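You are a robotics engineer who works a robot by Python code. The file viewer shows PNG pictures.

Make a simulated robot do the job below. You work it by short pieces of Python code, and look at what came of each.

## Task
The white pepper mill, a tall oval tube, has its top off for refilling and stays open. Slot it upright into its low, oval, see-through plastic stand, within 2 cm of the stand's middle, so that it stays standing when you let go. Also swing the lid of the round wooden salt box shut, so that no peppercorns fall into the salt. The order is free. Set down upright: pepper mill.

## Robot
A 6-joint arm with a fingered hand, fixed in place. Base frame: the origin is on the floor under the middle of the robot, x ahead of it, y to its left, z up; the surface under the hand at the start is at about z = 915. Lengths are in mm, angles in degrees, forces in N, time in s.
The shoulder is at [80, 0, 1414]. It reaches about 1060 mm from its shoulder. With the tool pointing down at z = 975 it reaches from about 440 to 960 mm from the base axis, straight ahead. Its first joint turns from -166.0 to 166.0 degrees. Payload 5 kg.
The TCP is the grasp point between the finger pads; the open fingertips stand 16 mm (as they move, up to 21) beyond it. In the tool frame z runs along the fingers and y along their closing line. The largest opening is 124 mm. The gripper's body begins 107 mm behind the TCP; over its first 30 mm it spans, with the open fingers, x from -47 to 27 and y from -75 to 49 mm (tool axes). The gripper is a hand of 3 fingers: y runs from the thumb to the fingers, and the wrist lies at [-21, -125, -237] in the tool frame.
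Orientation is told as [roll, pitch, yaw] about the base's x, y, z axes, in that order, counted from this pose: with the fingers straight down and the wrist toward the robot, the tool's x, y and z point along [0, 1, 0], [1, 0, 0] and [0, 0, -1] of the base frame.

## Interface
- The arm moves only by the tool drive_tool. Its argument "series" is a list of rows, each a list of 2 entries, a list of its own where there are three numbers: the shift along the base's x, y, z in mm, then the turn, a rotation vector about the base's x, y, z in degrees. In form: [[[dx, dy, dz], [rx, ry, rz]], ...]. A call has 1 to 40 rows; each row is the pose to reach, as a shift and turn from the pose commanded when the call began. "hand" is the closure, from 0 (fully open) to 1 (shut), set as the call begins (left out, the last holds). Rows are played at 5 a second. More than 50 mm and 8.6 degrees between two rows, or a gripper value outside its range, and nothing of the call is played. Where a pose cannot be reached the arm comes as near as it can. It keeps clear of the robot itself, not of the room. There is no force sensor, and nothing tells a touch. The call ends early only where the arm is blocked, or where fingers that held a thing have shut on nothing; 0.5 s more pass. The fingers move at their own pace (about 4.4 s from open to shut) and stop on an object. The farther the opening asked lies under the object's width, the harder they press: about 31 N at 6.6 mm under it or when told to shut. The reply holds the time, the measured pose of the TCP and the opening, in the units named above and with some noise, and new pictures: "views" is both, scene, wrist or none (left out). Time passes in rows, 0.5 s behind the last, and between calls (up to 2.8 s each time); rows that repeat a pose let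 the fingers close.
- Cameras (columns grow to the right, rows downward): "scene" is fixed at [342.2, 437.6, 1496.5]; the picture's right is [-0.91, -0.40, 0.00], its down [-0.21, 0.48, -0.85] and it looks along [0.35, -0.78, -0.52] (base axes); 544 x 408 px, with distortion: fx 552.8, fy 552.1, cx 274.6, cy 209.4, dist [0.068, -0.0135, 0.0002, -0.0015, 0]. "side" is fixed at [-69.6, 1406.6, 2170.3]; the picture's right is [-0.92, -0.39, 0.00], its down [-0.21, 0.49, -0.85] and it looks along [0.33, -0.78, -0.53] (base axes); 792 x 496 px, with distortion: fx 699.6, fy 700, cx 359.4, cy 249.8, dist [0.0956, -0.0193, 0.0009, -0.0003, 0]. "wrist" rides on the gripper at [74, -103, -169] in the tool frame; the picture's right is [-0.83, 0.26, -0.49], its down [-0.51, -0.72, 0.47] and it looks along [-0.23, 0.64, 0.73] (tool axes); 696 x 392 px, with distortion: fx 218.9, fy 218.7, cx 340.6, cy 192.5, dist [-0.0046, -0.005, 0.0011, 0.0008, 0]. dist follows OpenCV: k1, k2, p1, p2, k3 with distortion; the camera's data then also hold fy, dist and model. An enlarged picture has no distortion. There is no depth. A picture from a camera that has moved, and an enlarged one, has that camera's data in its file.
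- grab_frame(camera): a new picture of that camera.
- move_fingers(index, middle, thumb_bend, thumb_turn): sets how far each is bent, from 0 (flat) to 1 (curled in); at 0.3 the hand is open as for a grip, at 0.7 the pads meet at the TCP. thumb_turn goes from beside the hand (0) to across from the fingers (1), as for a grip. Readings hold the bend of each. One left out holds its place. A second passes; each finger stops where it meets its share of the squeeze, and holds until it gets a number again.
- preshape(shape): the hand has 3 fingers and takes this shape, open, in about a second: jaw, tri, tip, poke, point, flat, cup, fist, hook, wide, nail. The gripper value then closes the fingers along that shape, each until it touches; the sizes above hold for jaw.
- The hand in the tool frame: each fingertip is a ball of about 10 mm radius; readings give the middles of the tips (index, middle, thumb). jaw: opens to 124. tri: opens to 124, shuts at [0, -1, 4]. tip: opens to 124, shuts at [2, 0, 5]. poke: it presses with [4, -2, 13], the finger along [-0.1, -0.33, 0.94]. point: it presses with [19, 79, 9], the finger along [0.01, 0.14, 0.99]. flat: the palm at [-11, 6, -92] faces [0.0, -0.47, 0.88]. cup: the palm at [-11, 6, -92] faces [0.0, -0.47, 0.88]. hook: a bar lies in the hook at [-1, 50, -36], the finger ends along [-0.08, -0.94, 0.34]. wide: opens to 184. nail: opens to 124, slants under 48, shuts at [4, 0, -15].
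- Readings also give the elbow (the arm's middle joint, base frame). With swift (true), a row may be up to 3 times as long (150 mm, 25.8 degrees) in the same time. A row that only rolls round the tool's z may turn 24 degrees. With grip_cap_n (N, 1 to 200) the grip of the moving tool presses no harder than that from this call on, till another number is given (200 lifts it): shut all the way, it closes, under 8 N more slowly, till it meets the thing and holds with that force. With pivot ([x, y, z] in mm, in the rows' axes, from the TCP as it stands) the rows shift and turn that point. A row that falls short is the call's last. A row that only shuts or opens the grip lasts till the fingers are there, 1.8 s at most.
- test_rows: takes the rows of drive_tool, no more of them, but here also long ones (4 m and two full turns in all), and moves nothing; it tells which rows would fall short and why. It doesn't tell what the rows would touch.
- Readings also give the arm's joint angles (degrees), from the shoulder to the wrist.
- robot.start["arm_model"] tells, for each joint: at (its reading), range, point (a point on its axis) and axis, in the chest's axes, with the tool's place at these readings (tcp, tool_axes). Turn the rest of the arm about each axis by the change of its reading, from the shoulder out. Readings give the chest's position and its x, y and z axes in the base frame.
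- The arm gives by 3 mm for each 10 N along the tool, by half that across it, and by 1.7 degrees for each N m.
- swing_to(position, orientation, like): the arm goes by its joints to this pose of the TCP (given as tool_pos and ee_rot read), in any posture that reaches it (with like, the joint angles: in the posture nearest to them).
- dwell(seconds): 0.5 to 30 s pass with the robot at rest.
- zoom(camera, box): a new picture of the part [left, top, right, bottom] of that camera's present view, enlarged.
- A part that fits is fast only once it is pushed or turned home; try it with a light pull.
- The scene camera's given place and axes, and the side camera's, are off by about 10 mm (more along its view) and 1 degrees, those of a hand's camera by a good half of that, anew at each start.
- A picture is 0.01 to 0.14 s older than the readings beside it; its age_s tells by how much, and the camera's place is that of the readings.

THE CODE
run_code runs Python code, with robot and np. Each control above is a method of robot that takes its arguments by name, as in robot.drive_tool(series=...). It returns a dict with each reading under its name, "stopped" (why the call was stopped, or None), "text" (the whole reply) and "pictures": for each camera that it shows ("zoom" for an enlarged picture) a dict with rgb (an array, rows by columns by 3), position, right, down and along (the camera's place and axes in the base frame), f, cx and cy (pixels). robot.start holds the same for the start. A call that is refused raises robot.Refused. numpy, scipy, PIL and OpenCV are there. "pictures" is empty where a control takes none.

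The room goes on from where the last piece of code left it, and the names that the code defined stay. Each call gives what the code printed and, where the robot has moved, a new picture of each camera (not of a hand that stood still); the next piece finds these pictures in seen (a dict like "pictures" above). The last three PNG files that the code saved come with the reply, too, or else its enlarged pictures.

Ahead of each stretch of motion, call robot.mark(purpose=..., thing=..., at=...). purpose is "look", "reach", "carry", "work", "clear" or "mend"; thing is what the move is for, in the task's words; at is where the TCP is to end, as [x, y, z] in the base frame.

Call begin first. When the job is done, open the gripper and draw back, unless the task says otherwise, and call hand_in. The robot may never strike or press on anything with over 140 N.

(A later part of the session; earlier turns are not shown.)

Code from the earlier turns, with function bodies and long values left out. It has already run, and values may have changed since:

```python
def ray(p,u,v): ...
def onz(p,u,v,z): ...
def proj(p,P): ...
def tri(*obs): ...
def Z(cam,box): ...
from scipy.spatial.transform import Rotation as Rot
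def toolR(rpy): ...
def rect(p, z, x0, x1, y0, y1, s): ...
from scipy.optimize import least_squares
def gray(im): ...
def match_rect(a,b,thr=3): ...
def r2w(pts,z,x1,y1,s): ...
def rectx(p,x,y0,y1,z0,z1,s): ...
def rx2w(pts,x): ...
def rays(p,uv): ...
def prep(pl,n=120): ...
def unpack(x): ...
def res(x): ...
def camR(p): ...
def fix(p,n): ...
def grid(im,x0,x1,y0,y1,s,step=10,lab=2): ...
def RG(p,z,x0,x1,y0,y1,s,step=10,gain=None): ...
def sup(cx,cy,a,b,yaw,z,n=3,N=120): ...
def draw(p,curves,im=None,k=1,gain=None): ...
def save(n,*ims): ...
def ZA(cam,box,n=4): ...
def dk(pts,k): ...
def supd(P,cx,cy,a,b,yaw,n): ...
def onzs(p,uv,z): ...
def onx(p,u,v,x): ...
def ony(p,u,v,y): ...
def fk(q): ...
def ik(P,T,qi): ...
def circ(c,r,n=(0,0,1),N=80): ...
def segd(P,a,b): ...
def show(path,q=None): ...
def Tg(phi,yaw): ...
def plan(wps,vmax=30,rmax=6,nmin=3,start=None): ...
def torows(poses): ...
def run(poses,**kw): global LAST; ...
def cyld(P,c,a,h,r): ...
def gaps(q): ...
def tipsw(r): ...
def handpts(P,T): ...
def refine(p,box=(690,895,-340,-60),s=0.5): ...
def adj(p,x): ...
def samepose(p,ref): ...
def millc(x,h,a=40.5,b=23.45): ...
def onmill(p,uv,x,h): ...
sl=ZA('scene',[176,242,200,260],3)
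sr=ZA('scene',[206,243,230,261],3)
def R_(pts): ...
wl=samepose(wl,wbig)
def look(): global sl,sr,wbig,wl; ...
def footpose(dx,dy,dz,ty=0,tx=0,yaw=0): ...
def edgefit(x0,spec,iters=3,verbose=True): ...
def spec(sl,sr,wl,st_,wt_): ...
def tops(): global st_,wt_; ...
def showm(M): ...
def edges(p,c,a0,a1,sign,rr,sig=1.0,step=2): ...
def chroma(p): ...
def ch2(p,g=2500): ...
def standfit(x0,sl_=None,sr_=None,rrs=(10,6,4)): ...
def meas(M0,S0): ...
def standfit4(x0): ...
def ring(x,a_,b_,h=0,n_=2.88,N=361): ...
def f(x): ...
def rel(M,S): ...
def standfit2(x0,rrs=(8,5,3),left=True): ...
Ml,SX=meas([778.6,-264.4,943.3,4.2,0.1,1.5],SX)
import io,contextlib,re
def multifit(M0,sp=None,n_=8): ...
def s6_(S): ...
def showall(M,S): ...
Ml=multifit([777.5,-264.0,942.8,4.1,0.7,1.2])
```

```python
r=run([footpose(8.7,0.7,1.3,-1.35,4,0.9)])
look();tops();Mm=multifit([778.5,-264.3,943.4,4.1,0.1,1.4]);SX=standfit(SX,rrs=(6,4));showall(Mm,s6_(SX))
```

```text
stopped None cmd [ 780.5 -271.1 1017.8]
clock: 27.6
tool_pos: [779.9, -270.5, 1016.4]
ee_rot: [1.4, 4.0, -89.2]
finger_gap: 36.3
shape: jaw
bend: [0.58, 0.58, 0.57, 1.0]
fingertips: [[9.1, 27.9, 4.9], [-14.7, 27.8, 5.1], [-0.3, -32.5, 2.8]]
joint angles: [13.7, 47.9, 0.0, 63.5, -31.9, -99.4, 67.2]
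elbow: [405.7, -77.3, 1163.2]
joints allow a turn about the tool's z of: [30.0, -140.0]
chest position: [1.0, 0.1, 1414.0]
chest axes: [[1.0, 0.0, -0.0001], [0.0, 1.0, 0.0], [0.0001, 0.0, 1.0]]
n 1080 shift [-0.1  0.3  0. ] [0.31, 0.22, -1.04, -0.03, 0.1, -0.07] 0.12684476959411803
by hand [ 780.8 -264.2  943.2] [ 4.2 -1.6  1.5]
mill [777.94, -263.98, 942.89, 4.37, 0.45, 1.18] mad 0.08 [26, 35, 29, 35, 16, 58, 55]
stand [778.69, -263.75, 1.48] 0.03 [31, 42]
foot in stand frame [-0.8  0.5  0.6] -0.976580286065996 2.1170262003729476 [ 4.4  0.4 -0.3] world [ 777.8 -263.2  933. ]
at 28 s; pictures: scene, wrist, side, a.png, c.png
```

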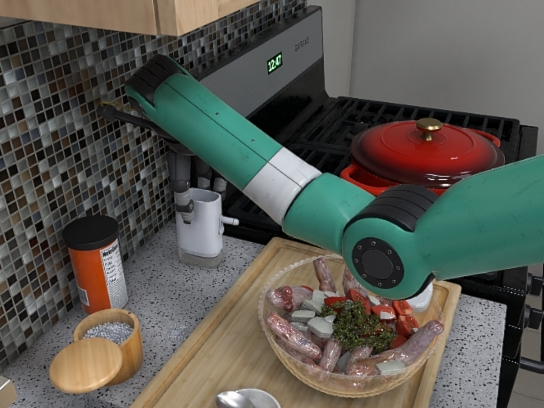

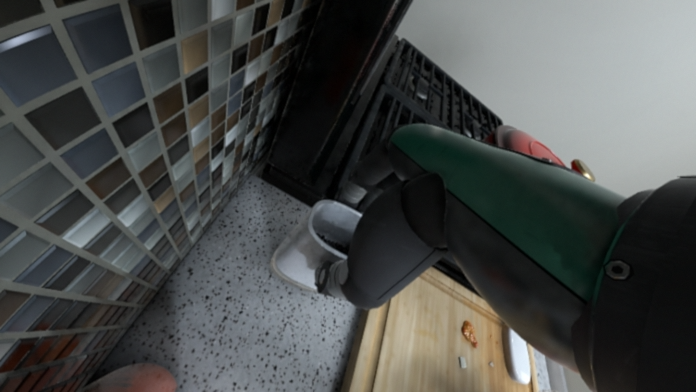

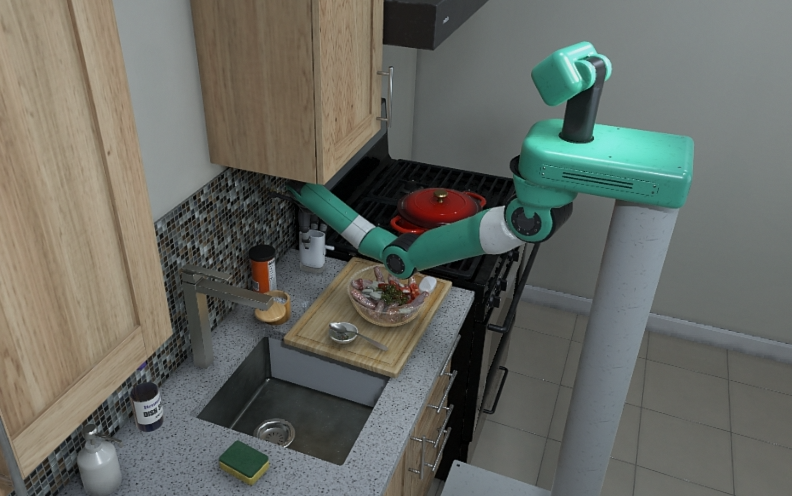

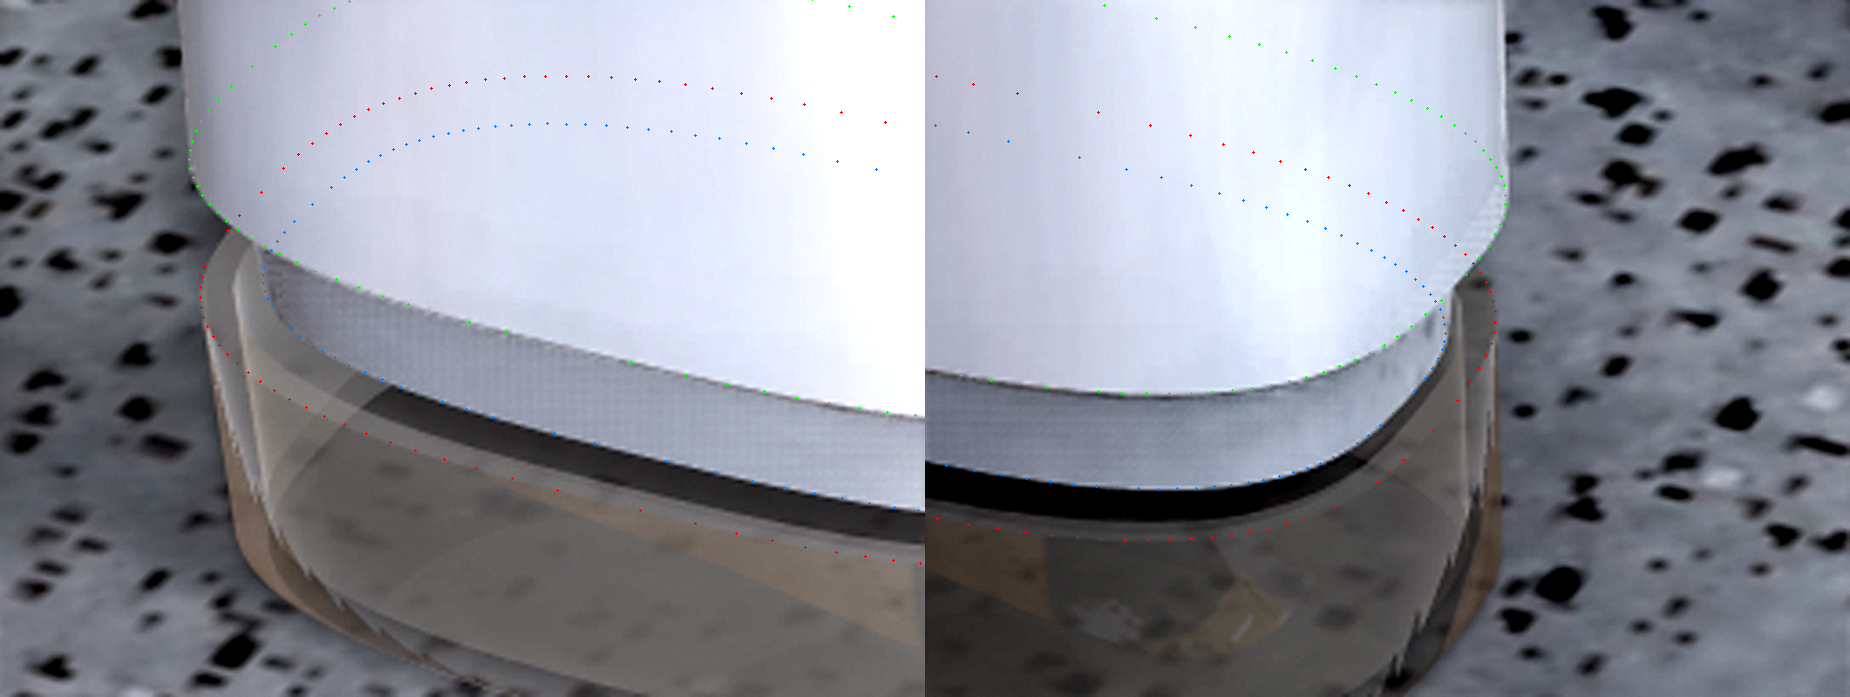

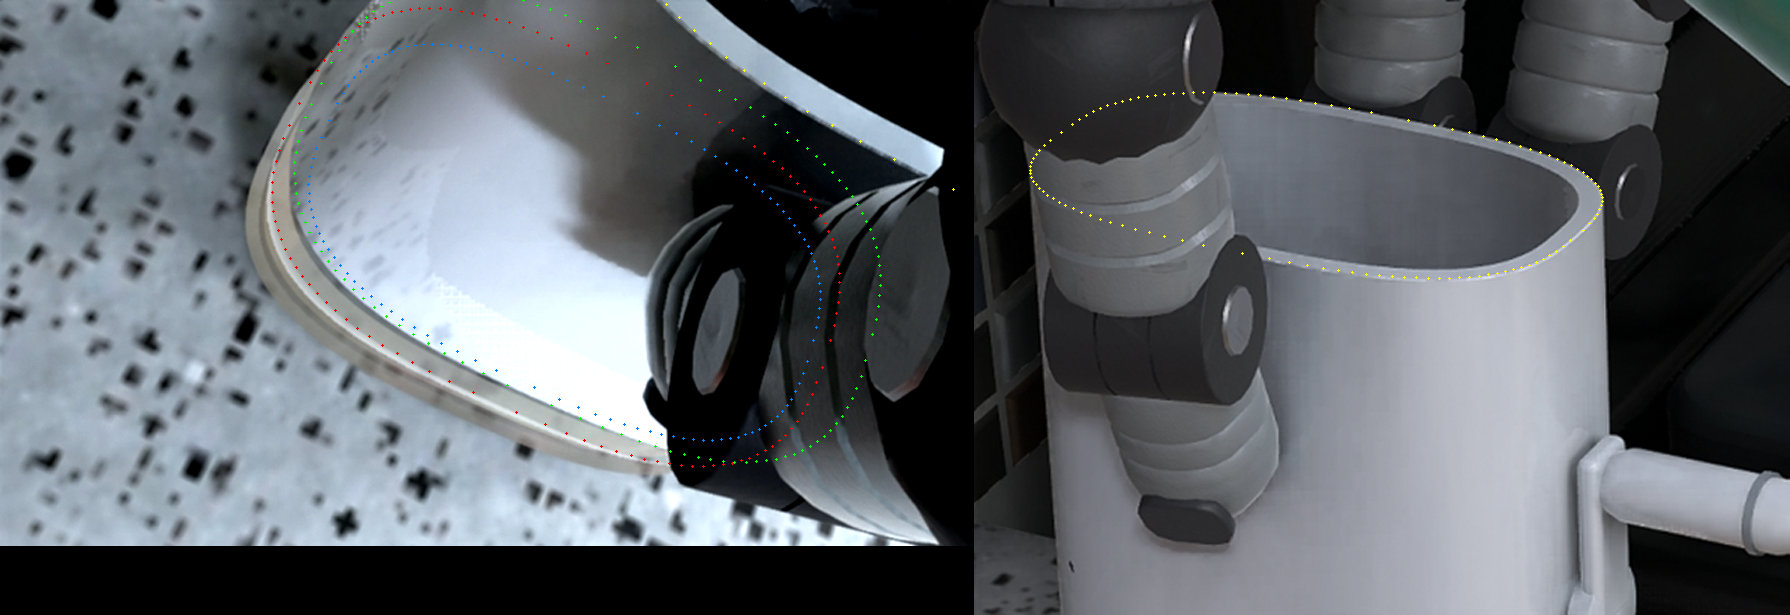

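```python
robot.mark(purpose='work',thing='pepper mill',at=[780.5,-265.5,1006])
r=run([footpose(9.0,0.5,-0.5,-1.35,4,0.9),footpose(9.0,0.4,-4,-1.4,4,0.9),footpose(8.8,0.3,-8,-1.5,4,0.9),footpose(8.6,0.2,-11.5,-1.5,3.5,0.9),footpose(8.5,0.2,-14,-1.5,2.5,0.9)])
look();tops();Mn=multifit([778.5,-264.3,942.2,2.6,0.4,1.4]);showall(Mn,s6_(SX))
```

```text
stopped None cmd [ 780.  -269.3 1002.7]
clock: 28.8
tool_pos: [780.6, -272.0, 1013.0]
ee_rot: [2.2, 2.7, -89.2]
finger_gap: 38.8
shape: jaw
bend: [0.6, 0.59, 0.6, 1.0]
fingertips: [[8.1, 26.5, 4.3], [-15.1, 26.9, 3.9], [-1.9, -33.5, 3.6]]
joint angles: [13.4, 46.8, 0.0, 64.3, -32.9, -98.1, 68.0]
elbow: [399.6, -75.0, 1157.7]
joints allow a turn about the tool's z of: [30.0, -150.0]
chest position: [-2.4, -0.1, 1413.9]
chest axes: [[1.0, 0.0, 0.0008], [0.0, 1.0, -0.0004], [-0.0008, 0.0004, 1.0]]
n 1047 shift [0.4 1.1 0. ] [0.61, 0.82, -0.68, 0.05, 0.07, 0.04] 0.12294335654369568
by hand [ 783.  -266.7  937.3] [ 2.6 -2.7  1.7]
mill [782.18, -266.84, 940.12, 1.66, -1.06, 6.3] mad 0.18 [13, 6, 13, 3, 17, 23, 18]
foot in stand frame [ 3.6 -2.9 -2.2] -3.2279264456137753 -1.2238525541998797 [ 1.6 -1.1  4.8] world [ 782.3 -266.5  930.2]
at 30 s; pictures: scene, wrist, side, a.png, c.png
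```

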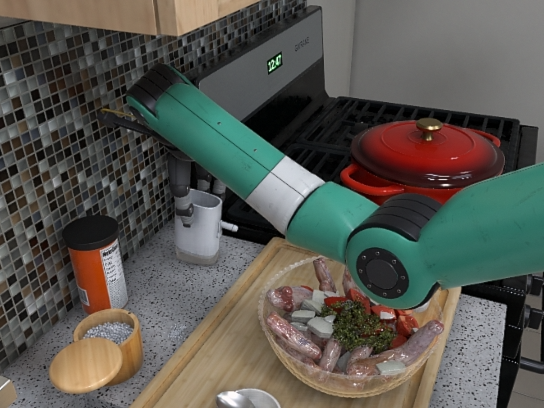

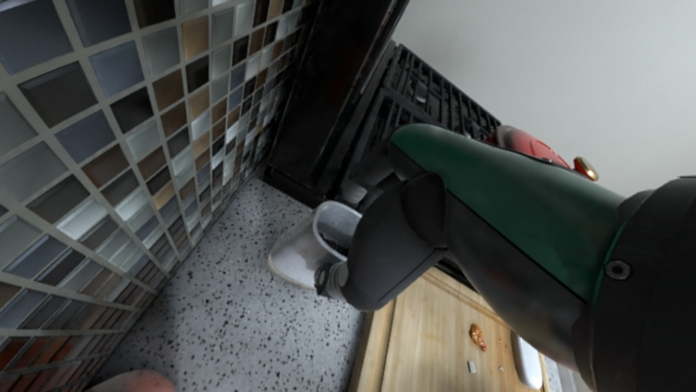

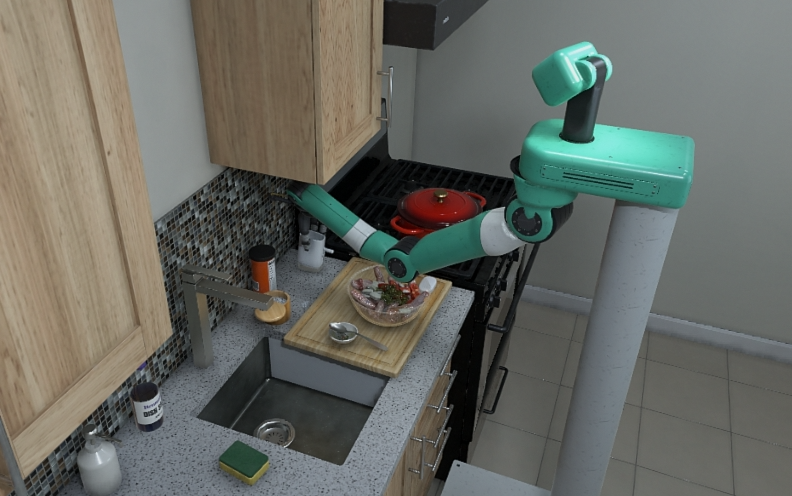

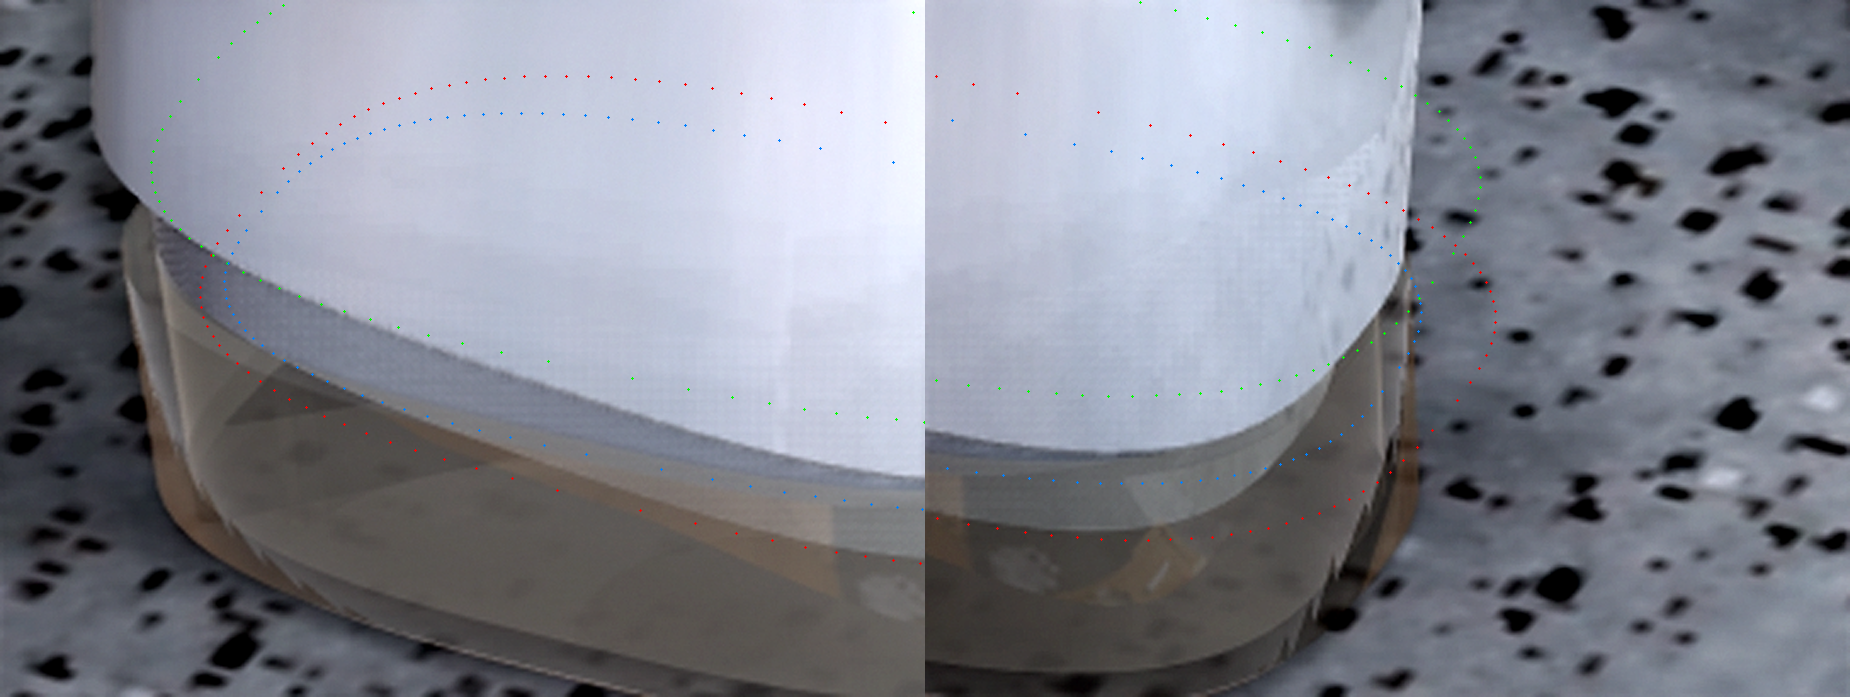

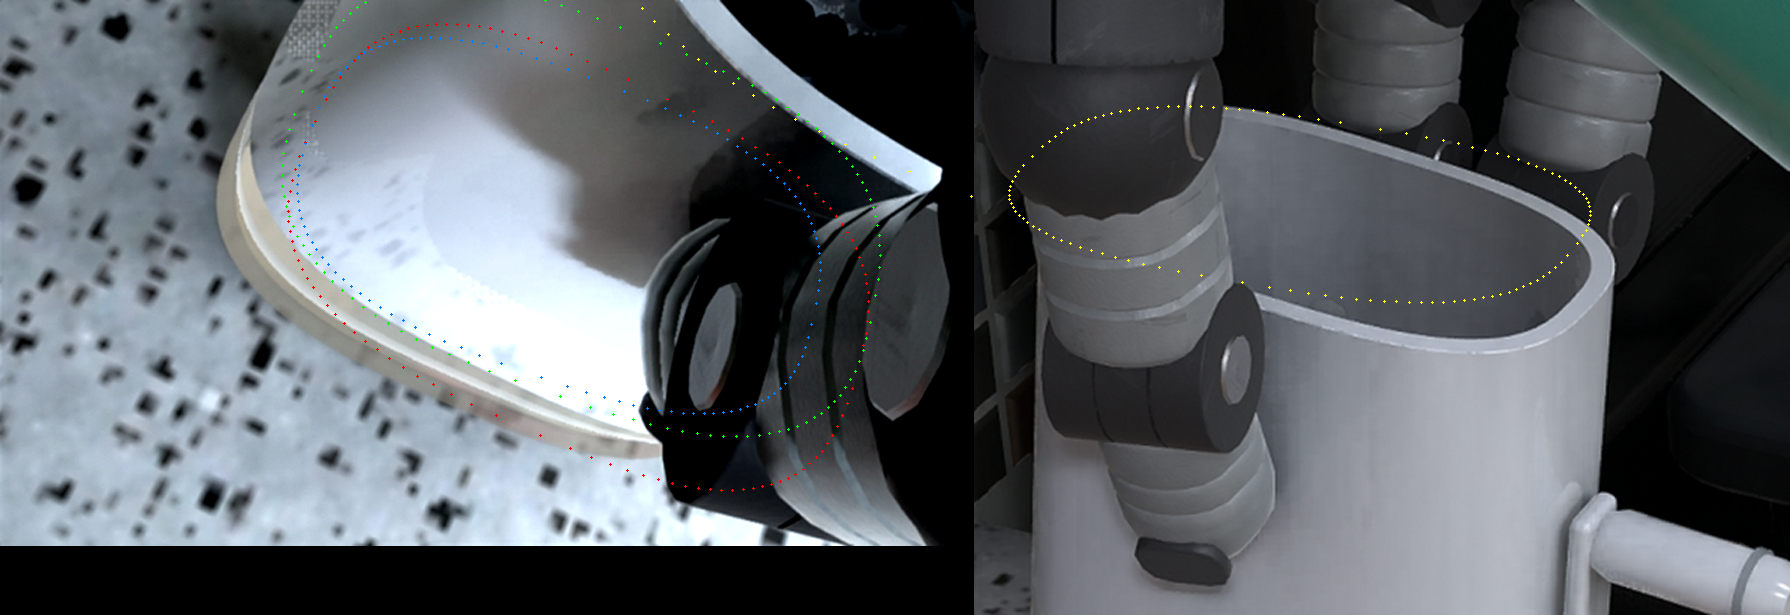

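```python
sho=[(sl,dk([(93,120),(110,168),(150,208),(220,256),(300,295),(400,336),(500,372),(600,403),(700,433),(800,459),(900,475)],1.7),0),
(sr,R_([(930,430),(1000,443),(1100,452),(1200,444),(1270,418),(1330,368),(1380,310),(1403,262)]),0),
(wl,dk([(253,105),(250,150),(262,210),(290,255),(340,302),(420,352),(500,388),(580,420)],1.4),0),
(wl,dk([(690,15),(730,60),(790,110),(850,152),(905,184)],1.4),98.8),
(st_,dk(np.array([(1230,106),(1300,118),(1400,146),(1500,180),(1570,212),(1608,245),(1614,275),(1590,312),(1550,343),(1480,353),(1400,345),(1300,319)])-[974,0],1.5),98.8)]
def f(x): return np.concatenate([supd(onmill(p,uv,x,h),0,0,40.5,23.45,0,2.83) for p,uv,h in sho])
s6=least_squares(f,[786,-266,938,1,-7,1]);print(np.round(s6.x,2).tolist(),np.std(s6.fun))
Mn=multifit(s6.x,[s[:-1]+(s[-1]*0.6,) for s in spec(sl,sr,wl,st_,wt_)],4)
inn=[(sl,dk([(157,250),(190,305),(250,342),(350,382),(450,411),(550,434),(650,454),(750,471),(850,484),(920,489)],1.7)),(sr,R_([(930,452),(1000,457),(1100,460),(1378,315)]))]
out=[(sl,dk([(122,255),(165,318),(250,362),(400,420),(600,466),(800,499),(900,508)],1.7)),(sr,R_([(1000,476),(1100,478),(1200,467),(1290,428),(1408,300)]))]
def f(x): 
    x=s6_(x);return np.concatenate([supd(onmill(p,uv,x,0),0,0,37.95,21,0,2.88) for p,uv in inn]+[supd(onmill(p,uv,x,0),0,0,39.95,23,0,2.88) for p,uv in out])
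s_=least_squares(f,[786,-266,1],loss='soft_l1',f_scale=0.2);SX=s_.x;print(np.round(SX,2).tolist(),np.std(s_.fun))
showall(Mn,s6_(SX))
save('b.png',draw(ZA('scene',[150,165,270,285],1),[],k=1.7),draw(ZA('side',[280,215,360,280],1),[],k=1.3))
```

```text
[787.17, -265.41, 939.43, 1.48, -7.21, 2.3] 0.2980961027463101
mill [787.48, -266.58, 938.52, 1.46, -6.64, 1.81] mad 0.06 [27, 29, 33, 29, 20, 53, 50]
[786.45, -267.19, 3.24] 0.2075985440554159
foot in stand frame [ 2.2  0.8 -3.8] -8.077824421448215 0.5622316464728102 [ 1.3 -6.7 -1.4] world [ 788.6 -266.3  928.7]
at 30 s; pictures: a.png, c.png, b.png
```

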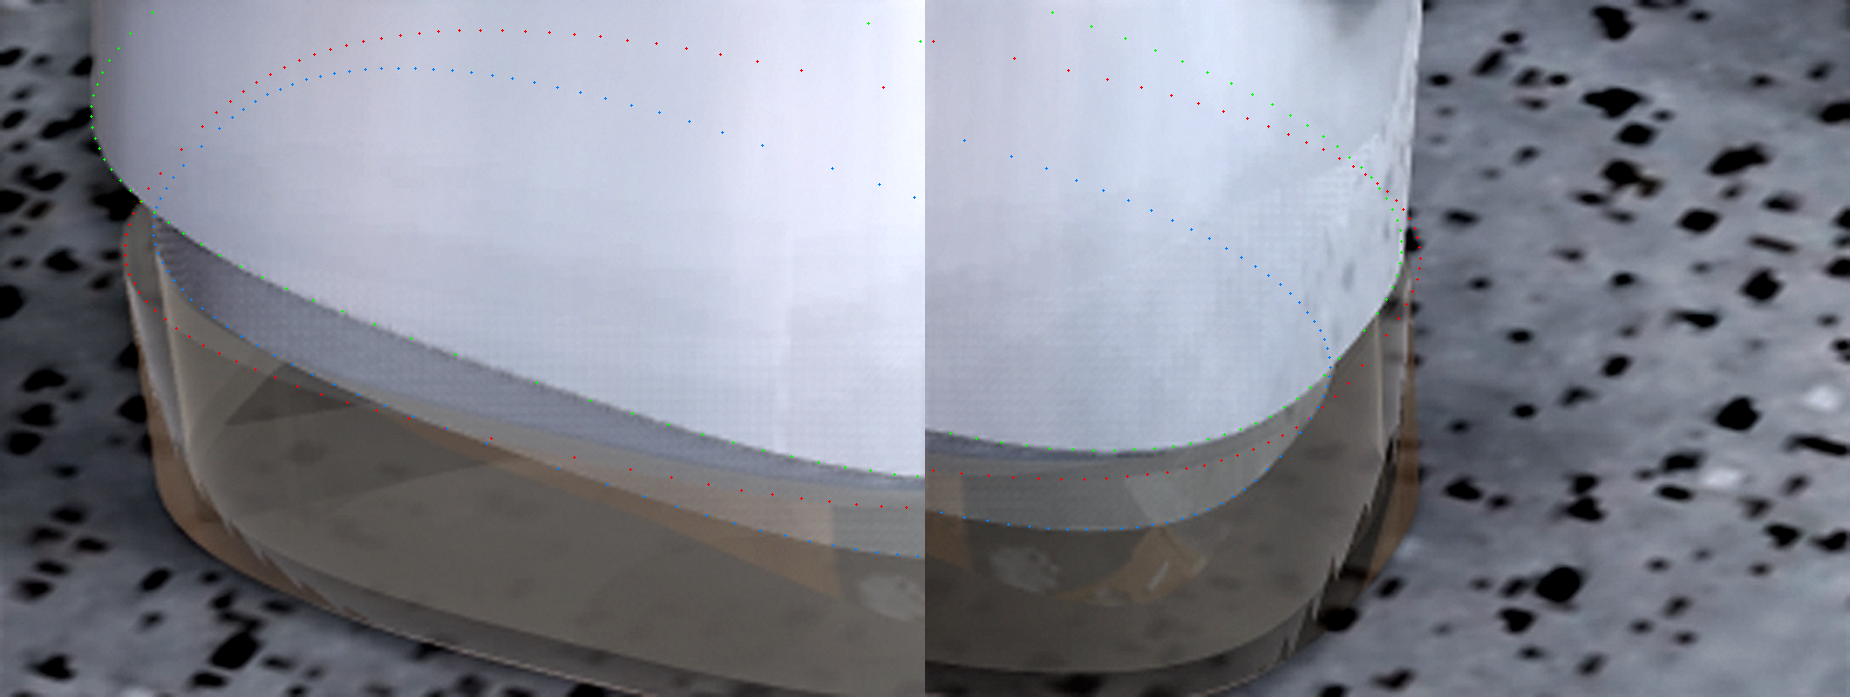

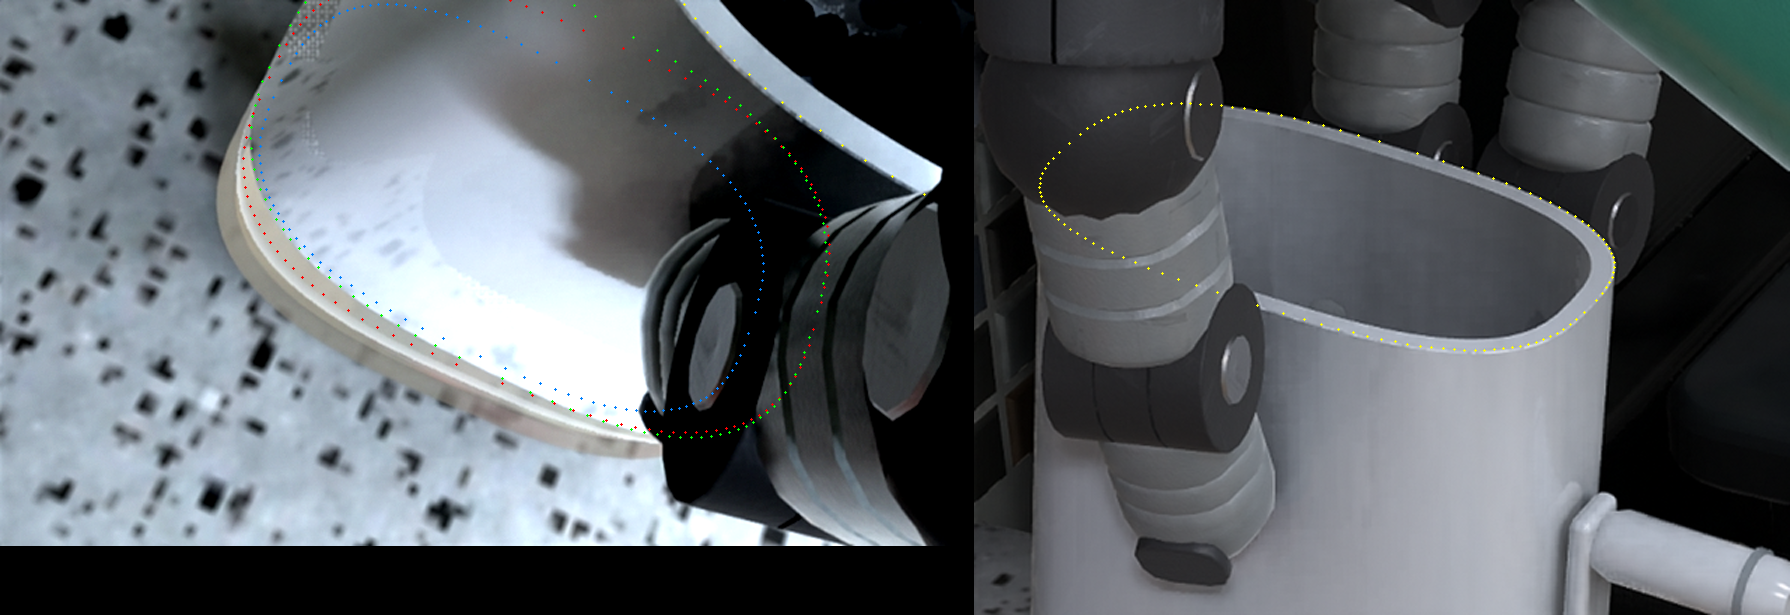

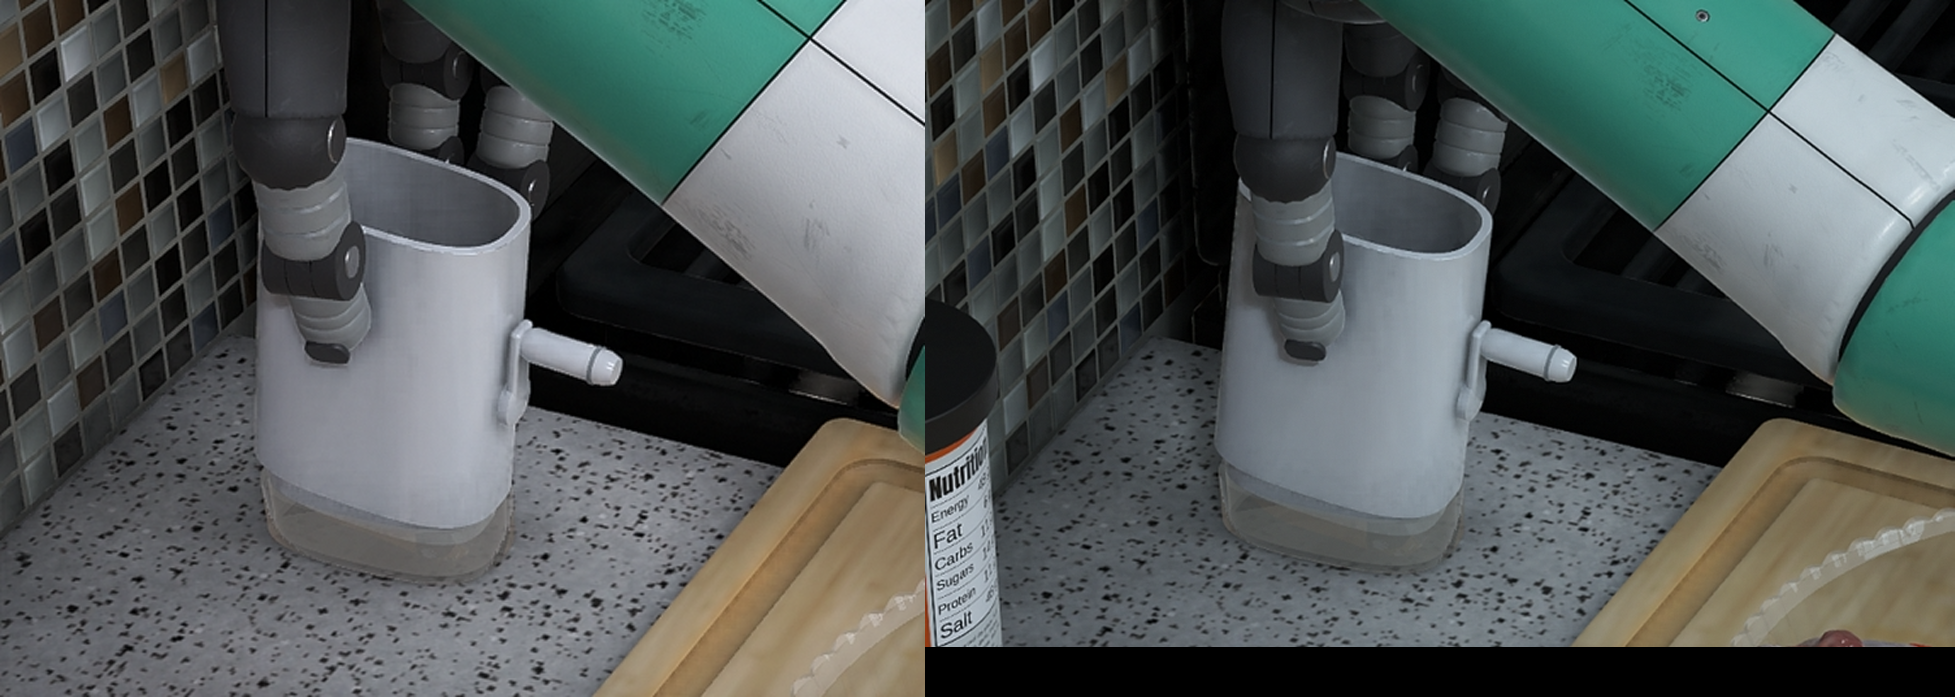

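```python
def about(base,piv,d,rv):
    Rm=Rot.from_rotvec(np.radians(rv)).as_matrix();P,T=base;piv=np.array(piv,float)
    return (piv+Rm@(P-piv)+np.array(d,float),Rm@T)
B=footpose(8.8,0.0,-4.6,-1.5,2.5,0.9);heel=[823,-265,932.45]
robot.mark(purpose='mend',thing='pepper mill',at=[775,-266,1014])
pp=[footpose(8.7,0.1,-9,-1.5,2.5,0.9),B]+[about(B,heel,np.array([-9,0,0.3])*t,np.array([-2.0,2.3,-0.3])*min(1,t*1.5)) for t in (0.2,0.5,0.8,1)]
r=run(pp)
look();tops();save('b.png',draw(st_,[],k=1.5),draw(ZA('scene',[150,165,270,285],1),[],k=1.5))
```

```text
stopped None cmd [ 774.5 -266.5 1014.1]
clock: 31.3
tool_pos: [776.1, -266.2, 1014.1]
ee_rot: [-0.6, 0.6, -89.6]
finger_gap: 37.9
shape: jaw
bend: [0.59, 0.59, 0.57, 1.0]
fingertips: [[8.3, 27.2, 4.5], [-15.1, 26.9, 3.9], [2.0, -33.2, 3.3]]
joint angles: [12.0, 47.3, 0.0, 63.3, -36.2, -99.9, 67.5]
elbow: [402.8, -67.1, 1161.7]
joints allow a turn about the tool's z of: [30.0, -150.0]
chest position: [0.3, 0.5, 1413.0]
chest axes: [[1.0, 0.0, 0.0], [0.0, 1.0, 0.0], [0.0, 0.0, 1.0]]
n 1026 shift [-0.1  0.8  0. ] [0.16, 0.29, -1.53, 0.05, 0.1, 0.02] 0.12865629578660998
by hand [ 772.8 -264.3  940.7] [0.6 0.4 1.2]
at 31 s; pictures: scene, wrist, side, a.png, c.png, b.png
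```

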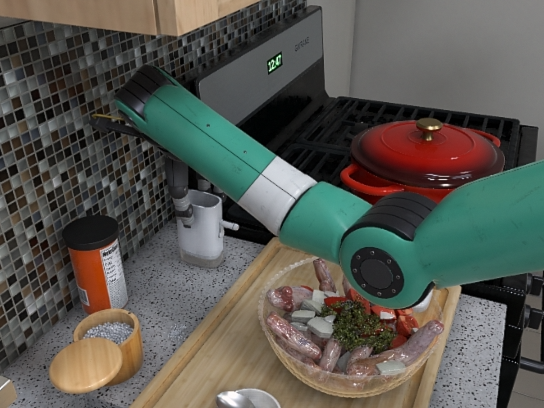

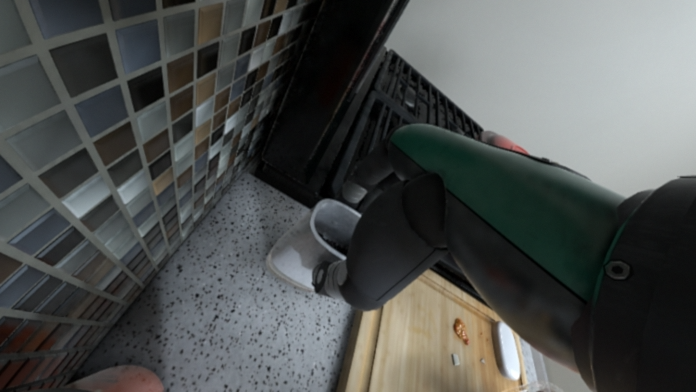

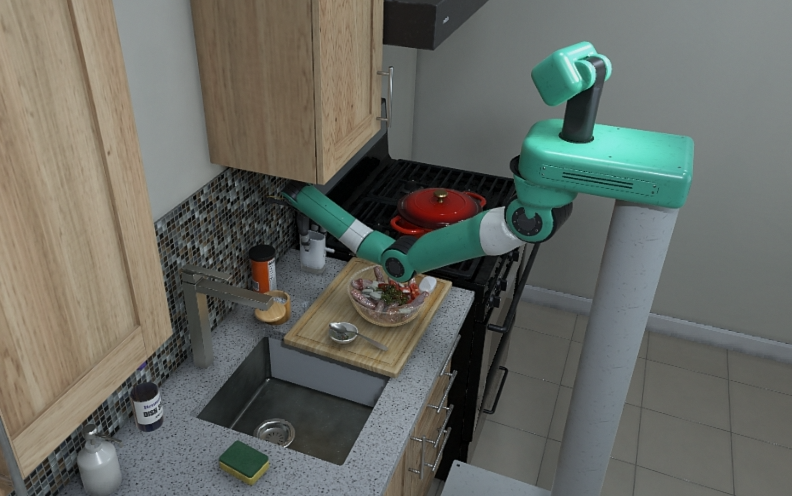

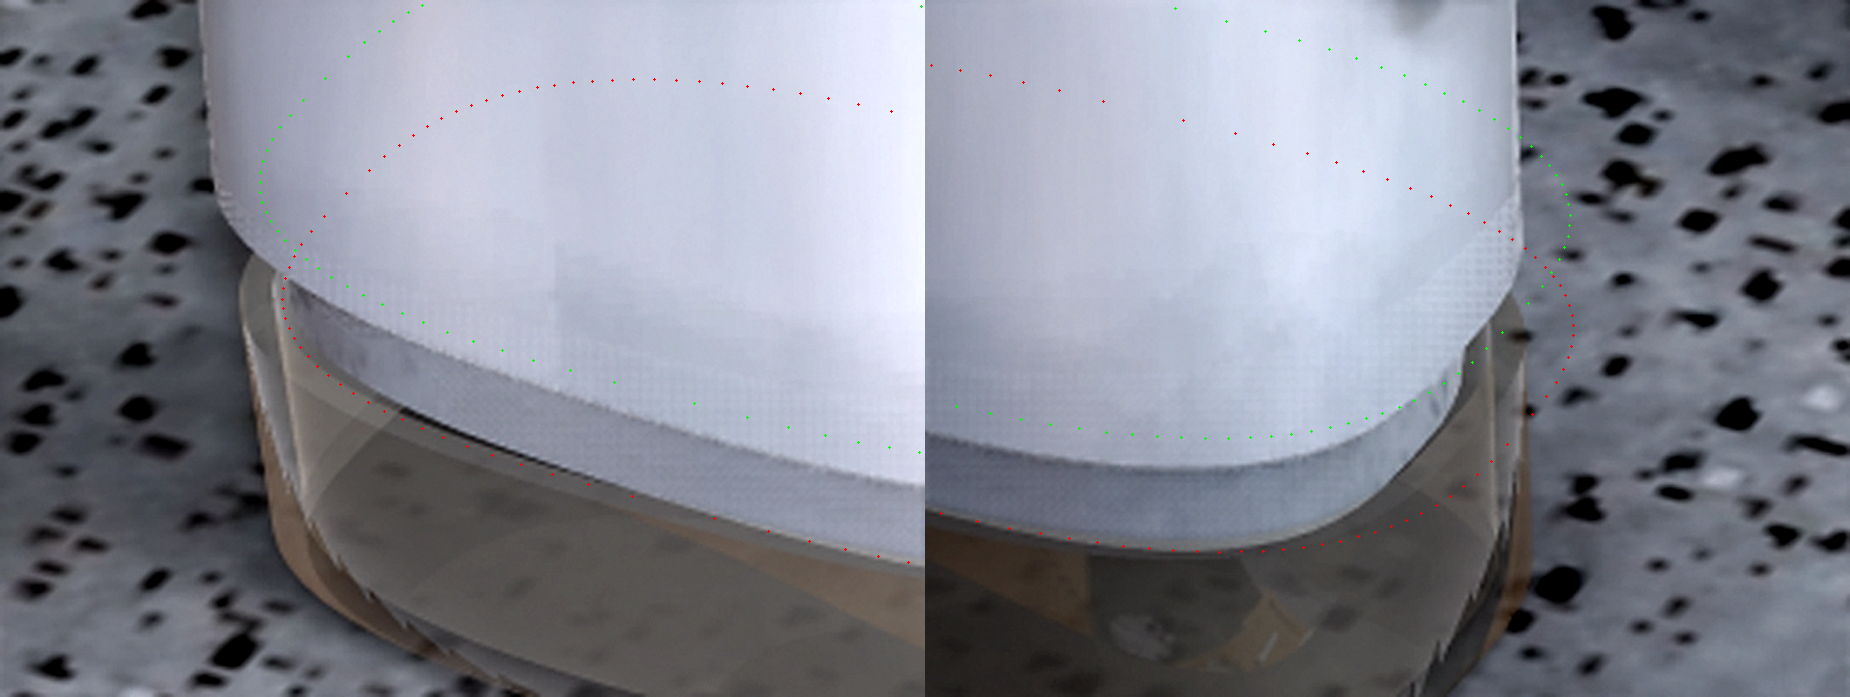

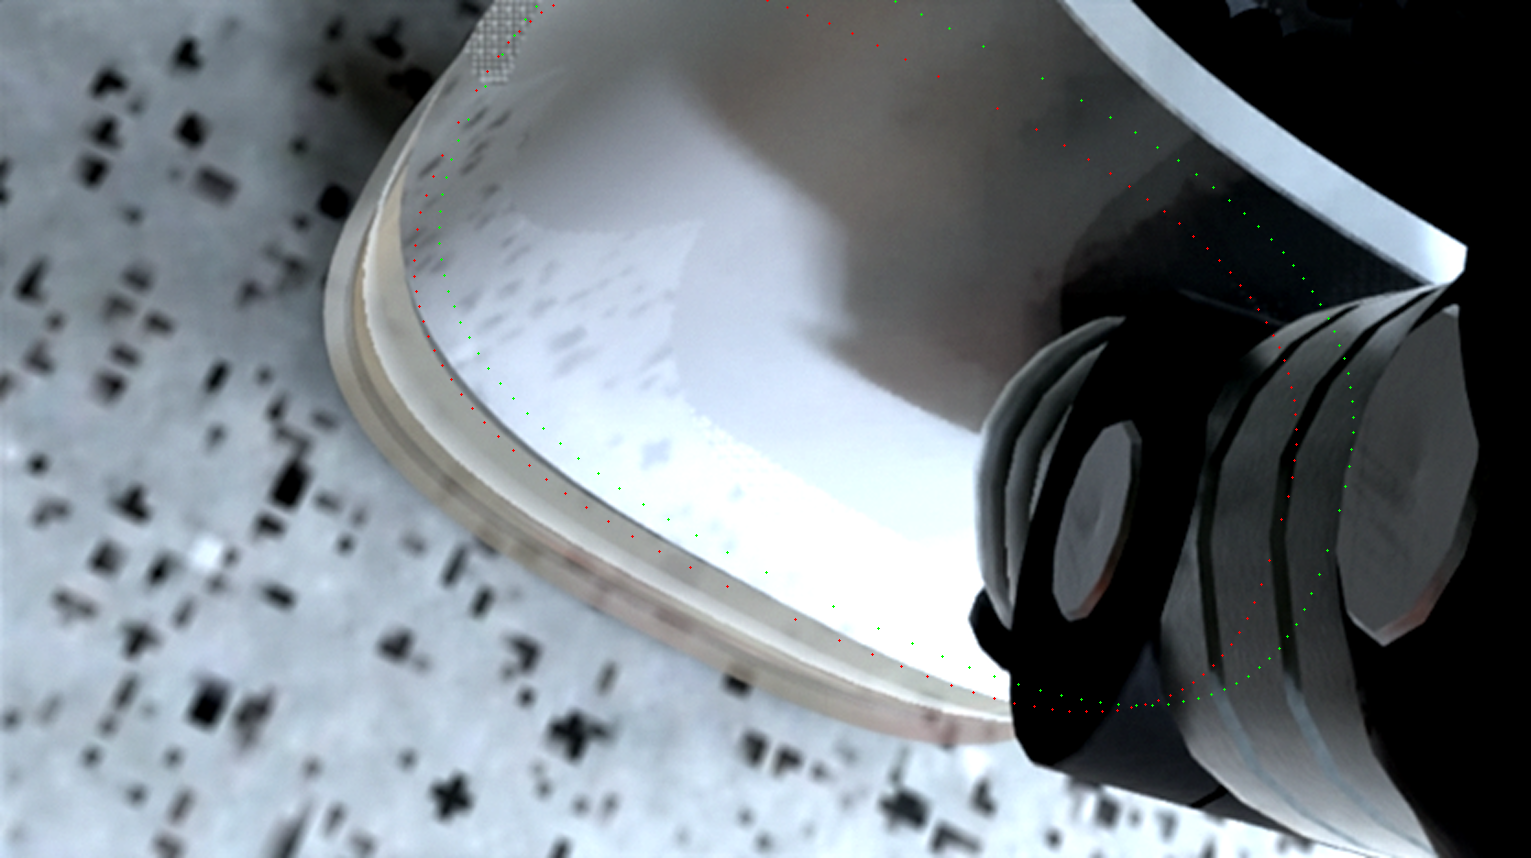

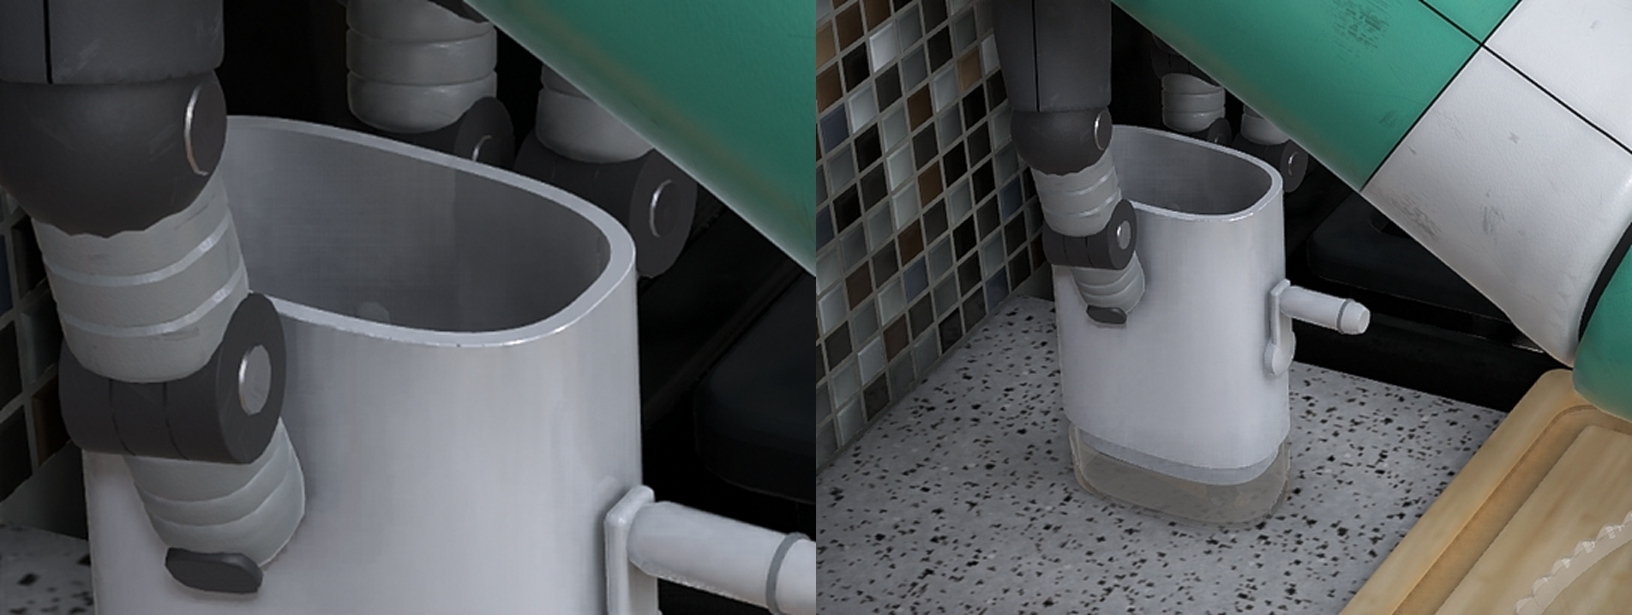

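```python
Mo=multifit([775.5,-263.2,940.8,0.5,-2.3,1.0])
inn=[(sl,dk([(273,300),(400,413),(450,435),(550,469),(650,495),(750,518),(850,538),(920,551)],1.7)),(sr,R_([(930,501),(1000,517),(1100,534),(1180,539),(1280,531),(1350,508),(1420,452),(1490,335)]))]
out=[(sl,dk([(240,305),(400,433),(550,489),(750,538),(900,568)],1.7)),(sr,R_([(1000,537),(1100,553),(1200,558),(1300,545),(1525,340)]))]
def f(x): 
    x=s6_(x);return np.concatenate([supd(onmill(p,uv,x,0),0,0,37.95,21,0,2.88) for p,uv in inn]+[supd(onmill(p,uv,x,0),0,0,39.95,23,0,2.88) for p,uv in out])
s_=least_squares(f,[775,-264,1],loss='soft_l1',f_scale=0.2);SX=s_.x;print(np.round(SX,2).tolist(),np.std(s_.fun))
showall(Mo,s6_(SX))
```

```text
mill [776.6, -263.63, 940.87, 0.22, -1.86, -1.34] mad 0.07 [23, 34, 29, 33, 27, 60, 55]
[775.96, -263.73, -0.56] 0.24127013468486294
foot in stand frame [ 1.   0.1 -1.5] -2.6653451265531203 -0.27495058819704354 [ 0.2 -1.9 -0.8] world [ 776.9 -263.6  931. ]
at 31 s; pictures: a.png, c.png
```

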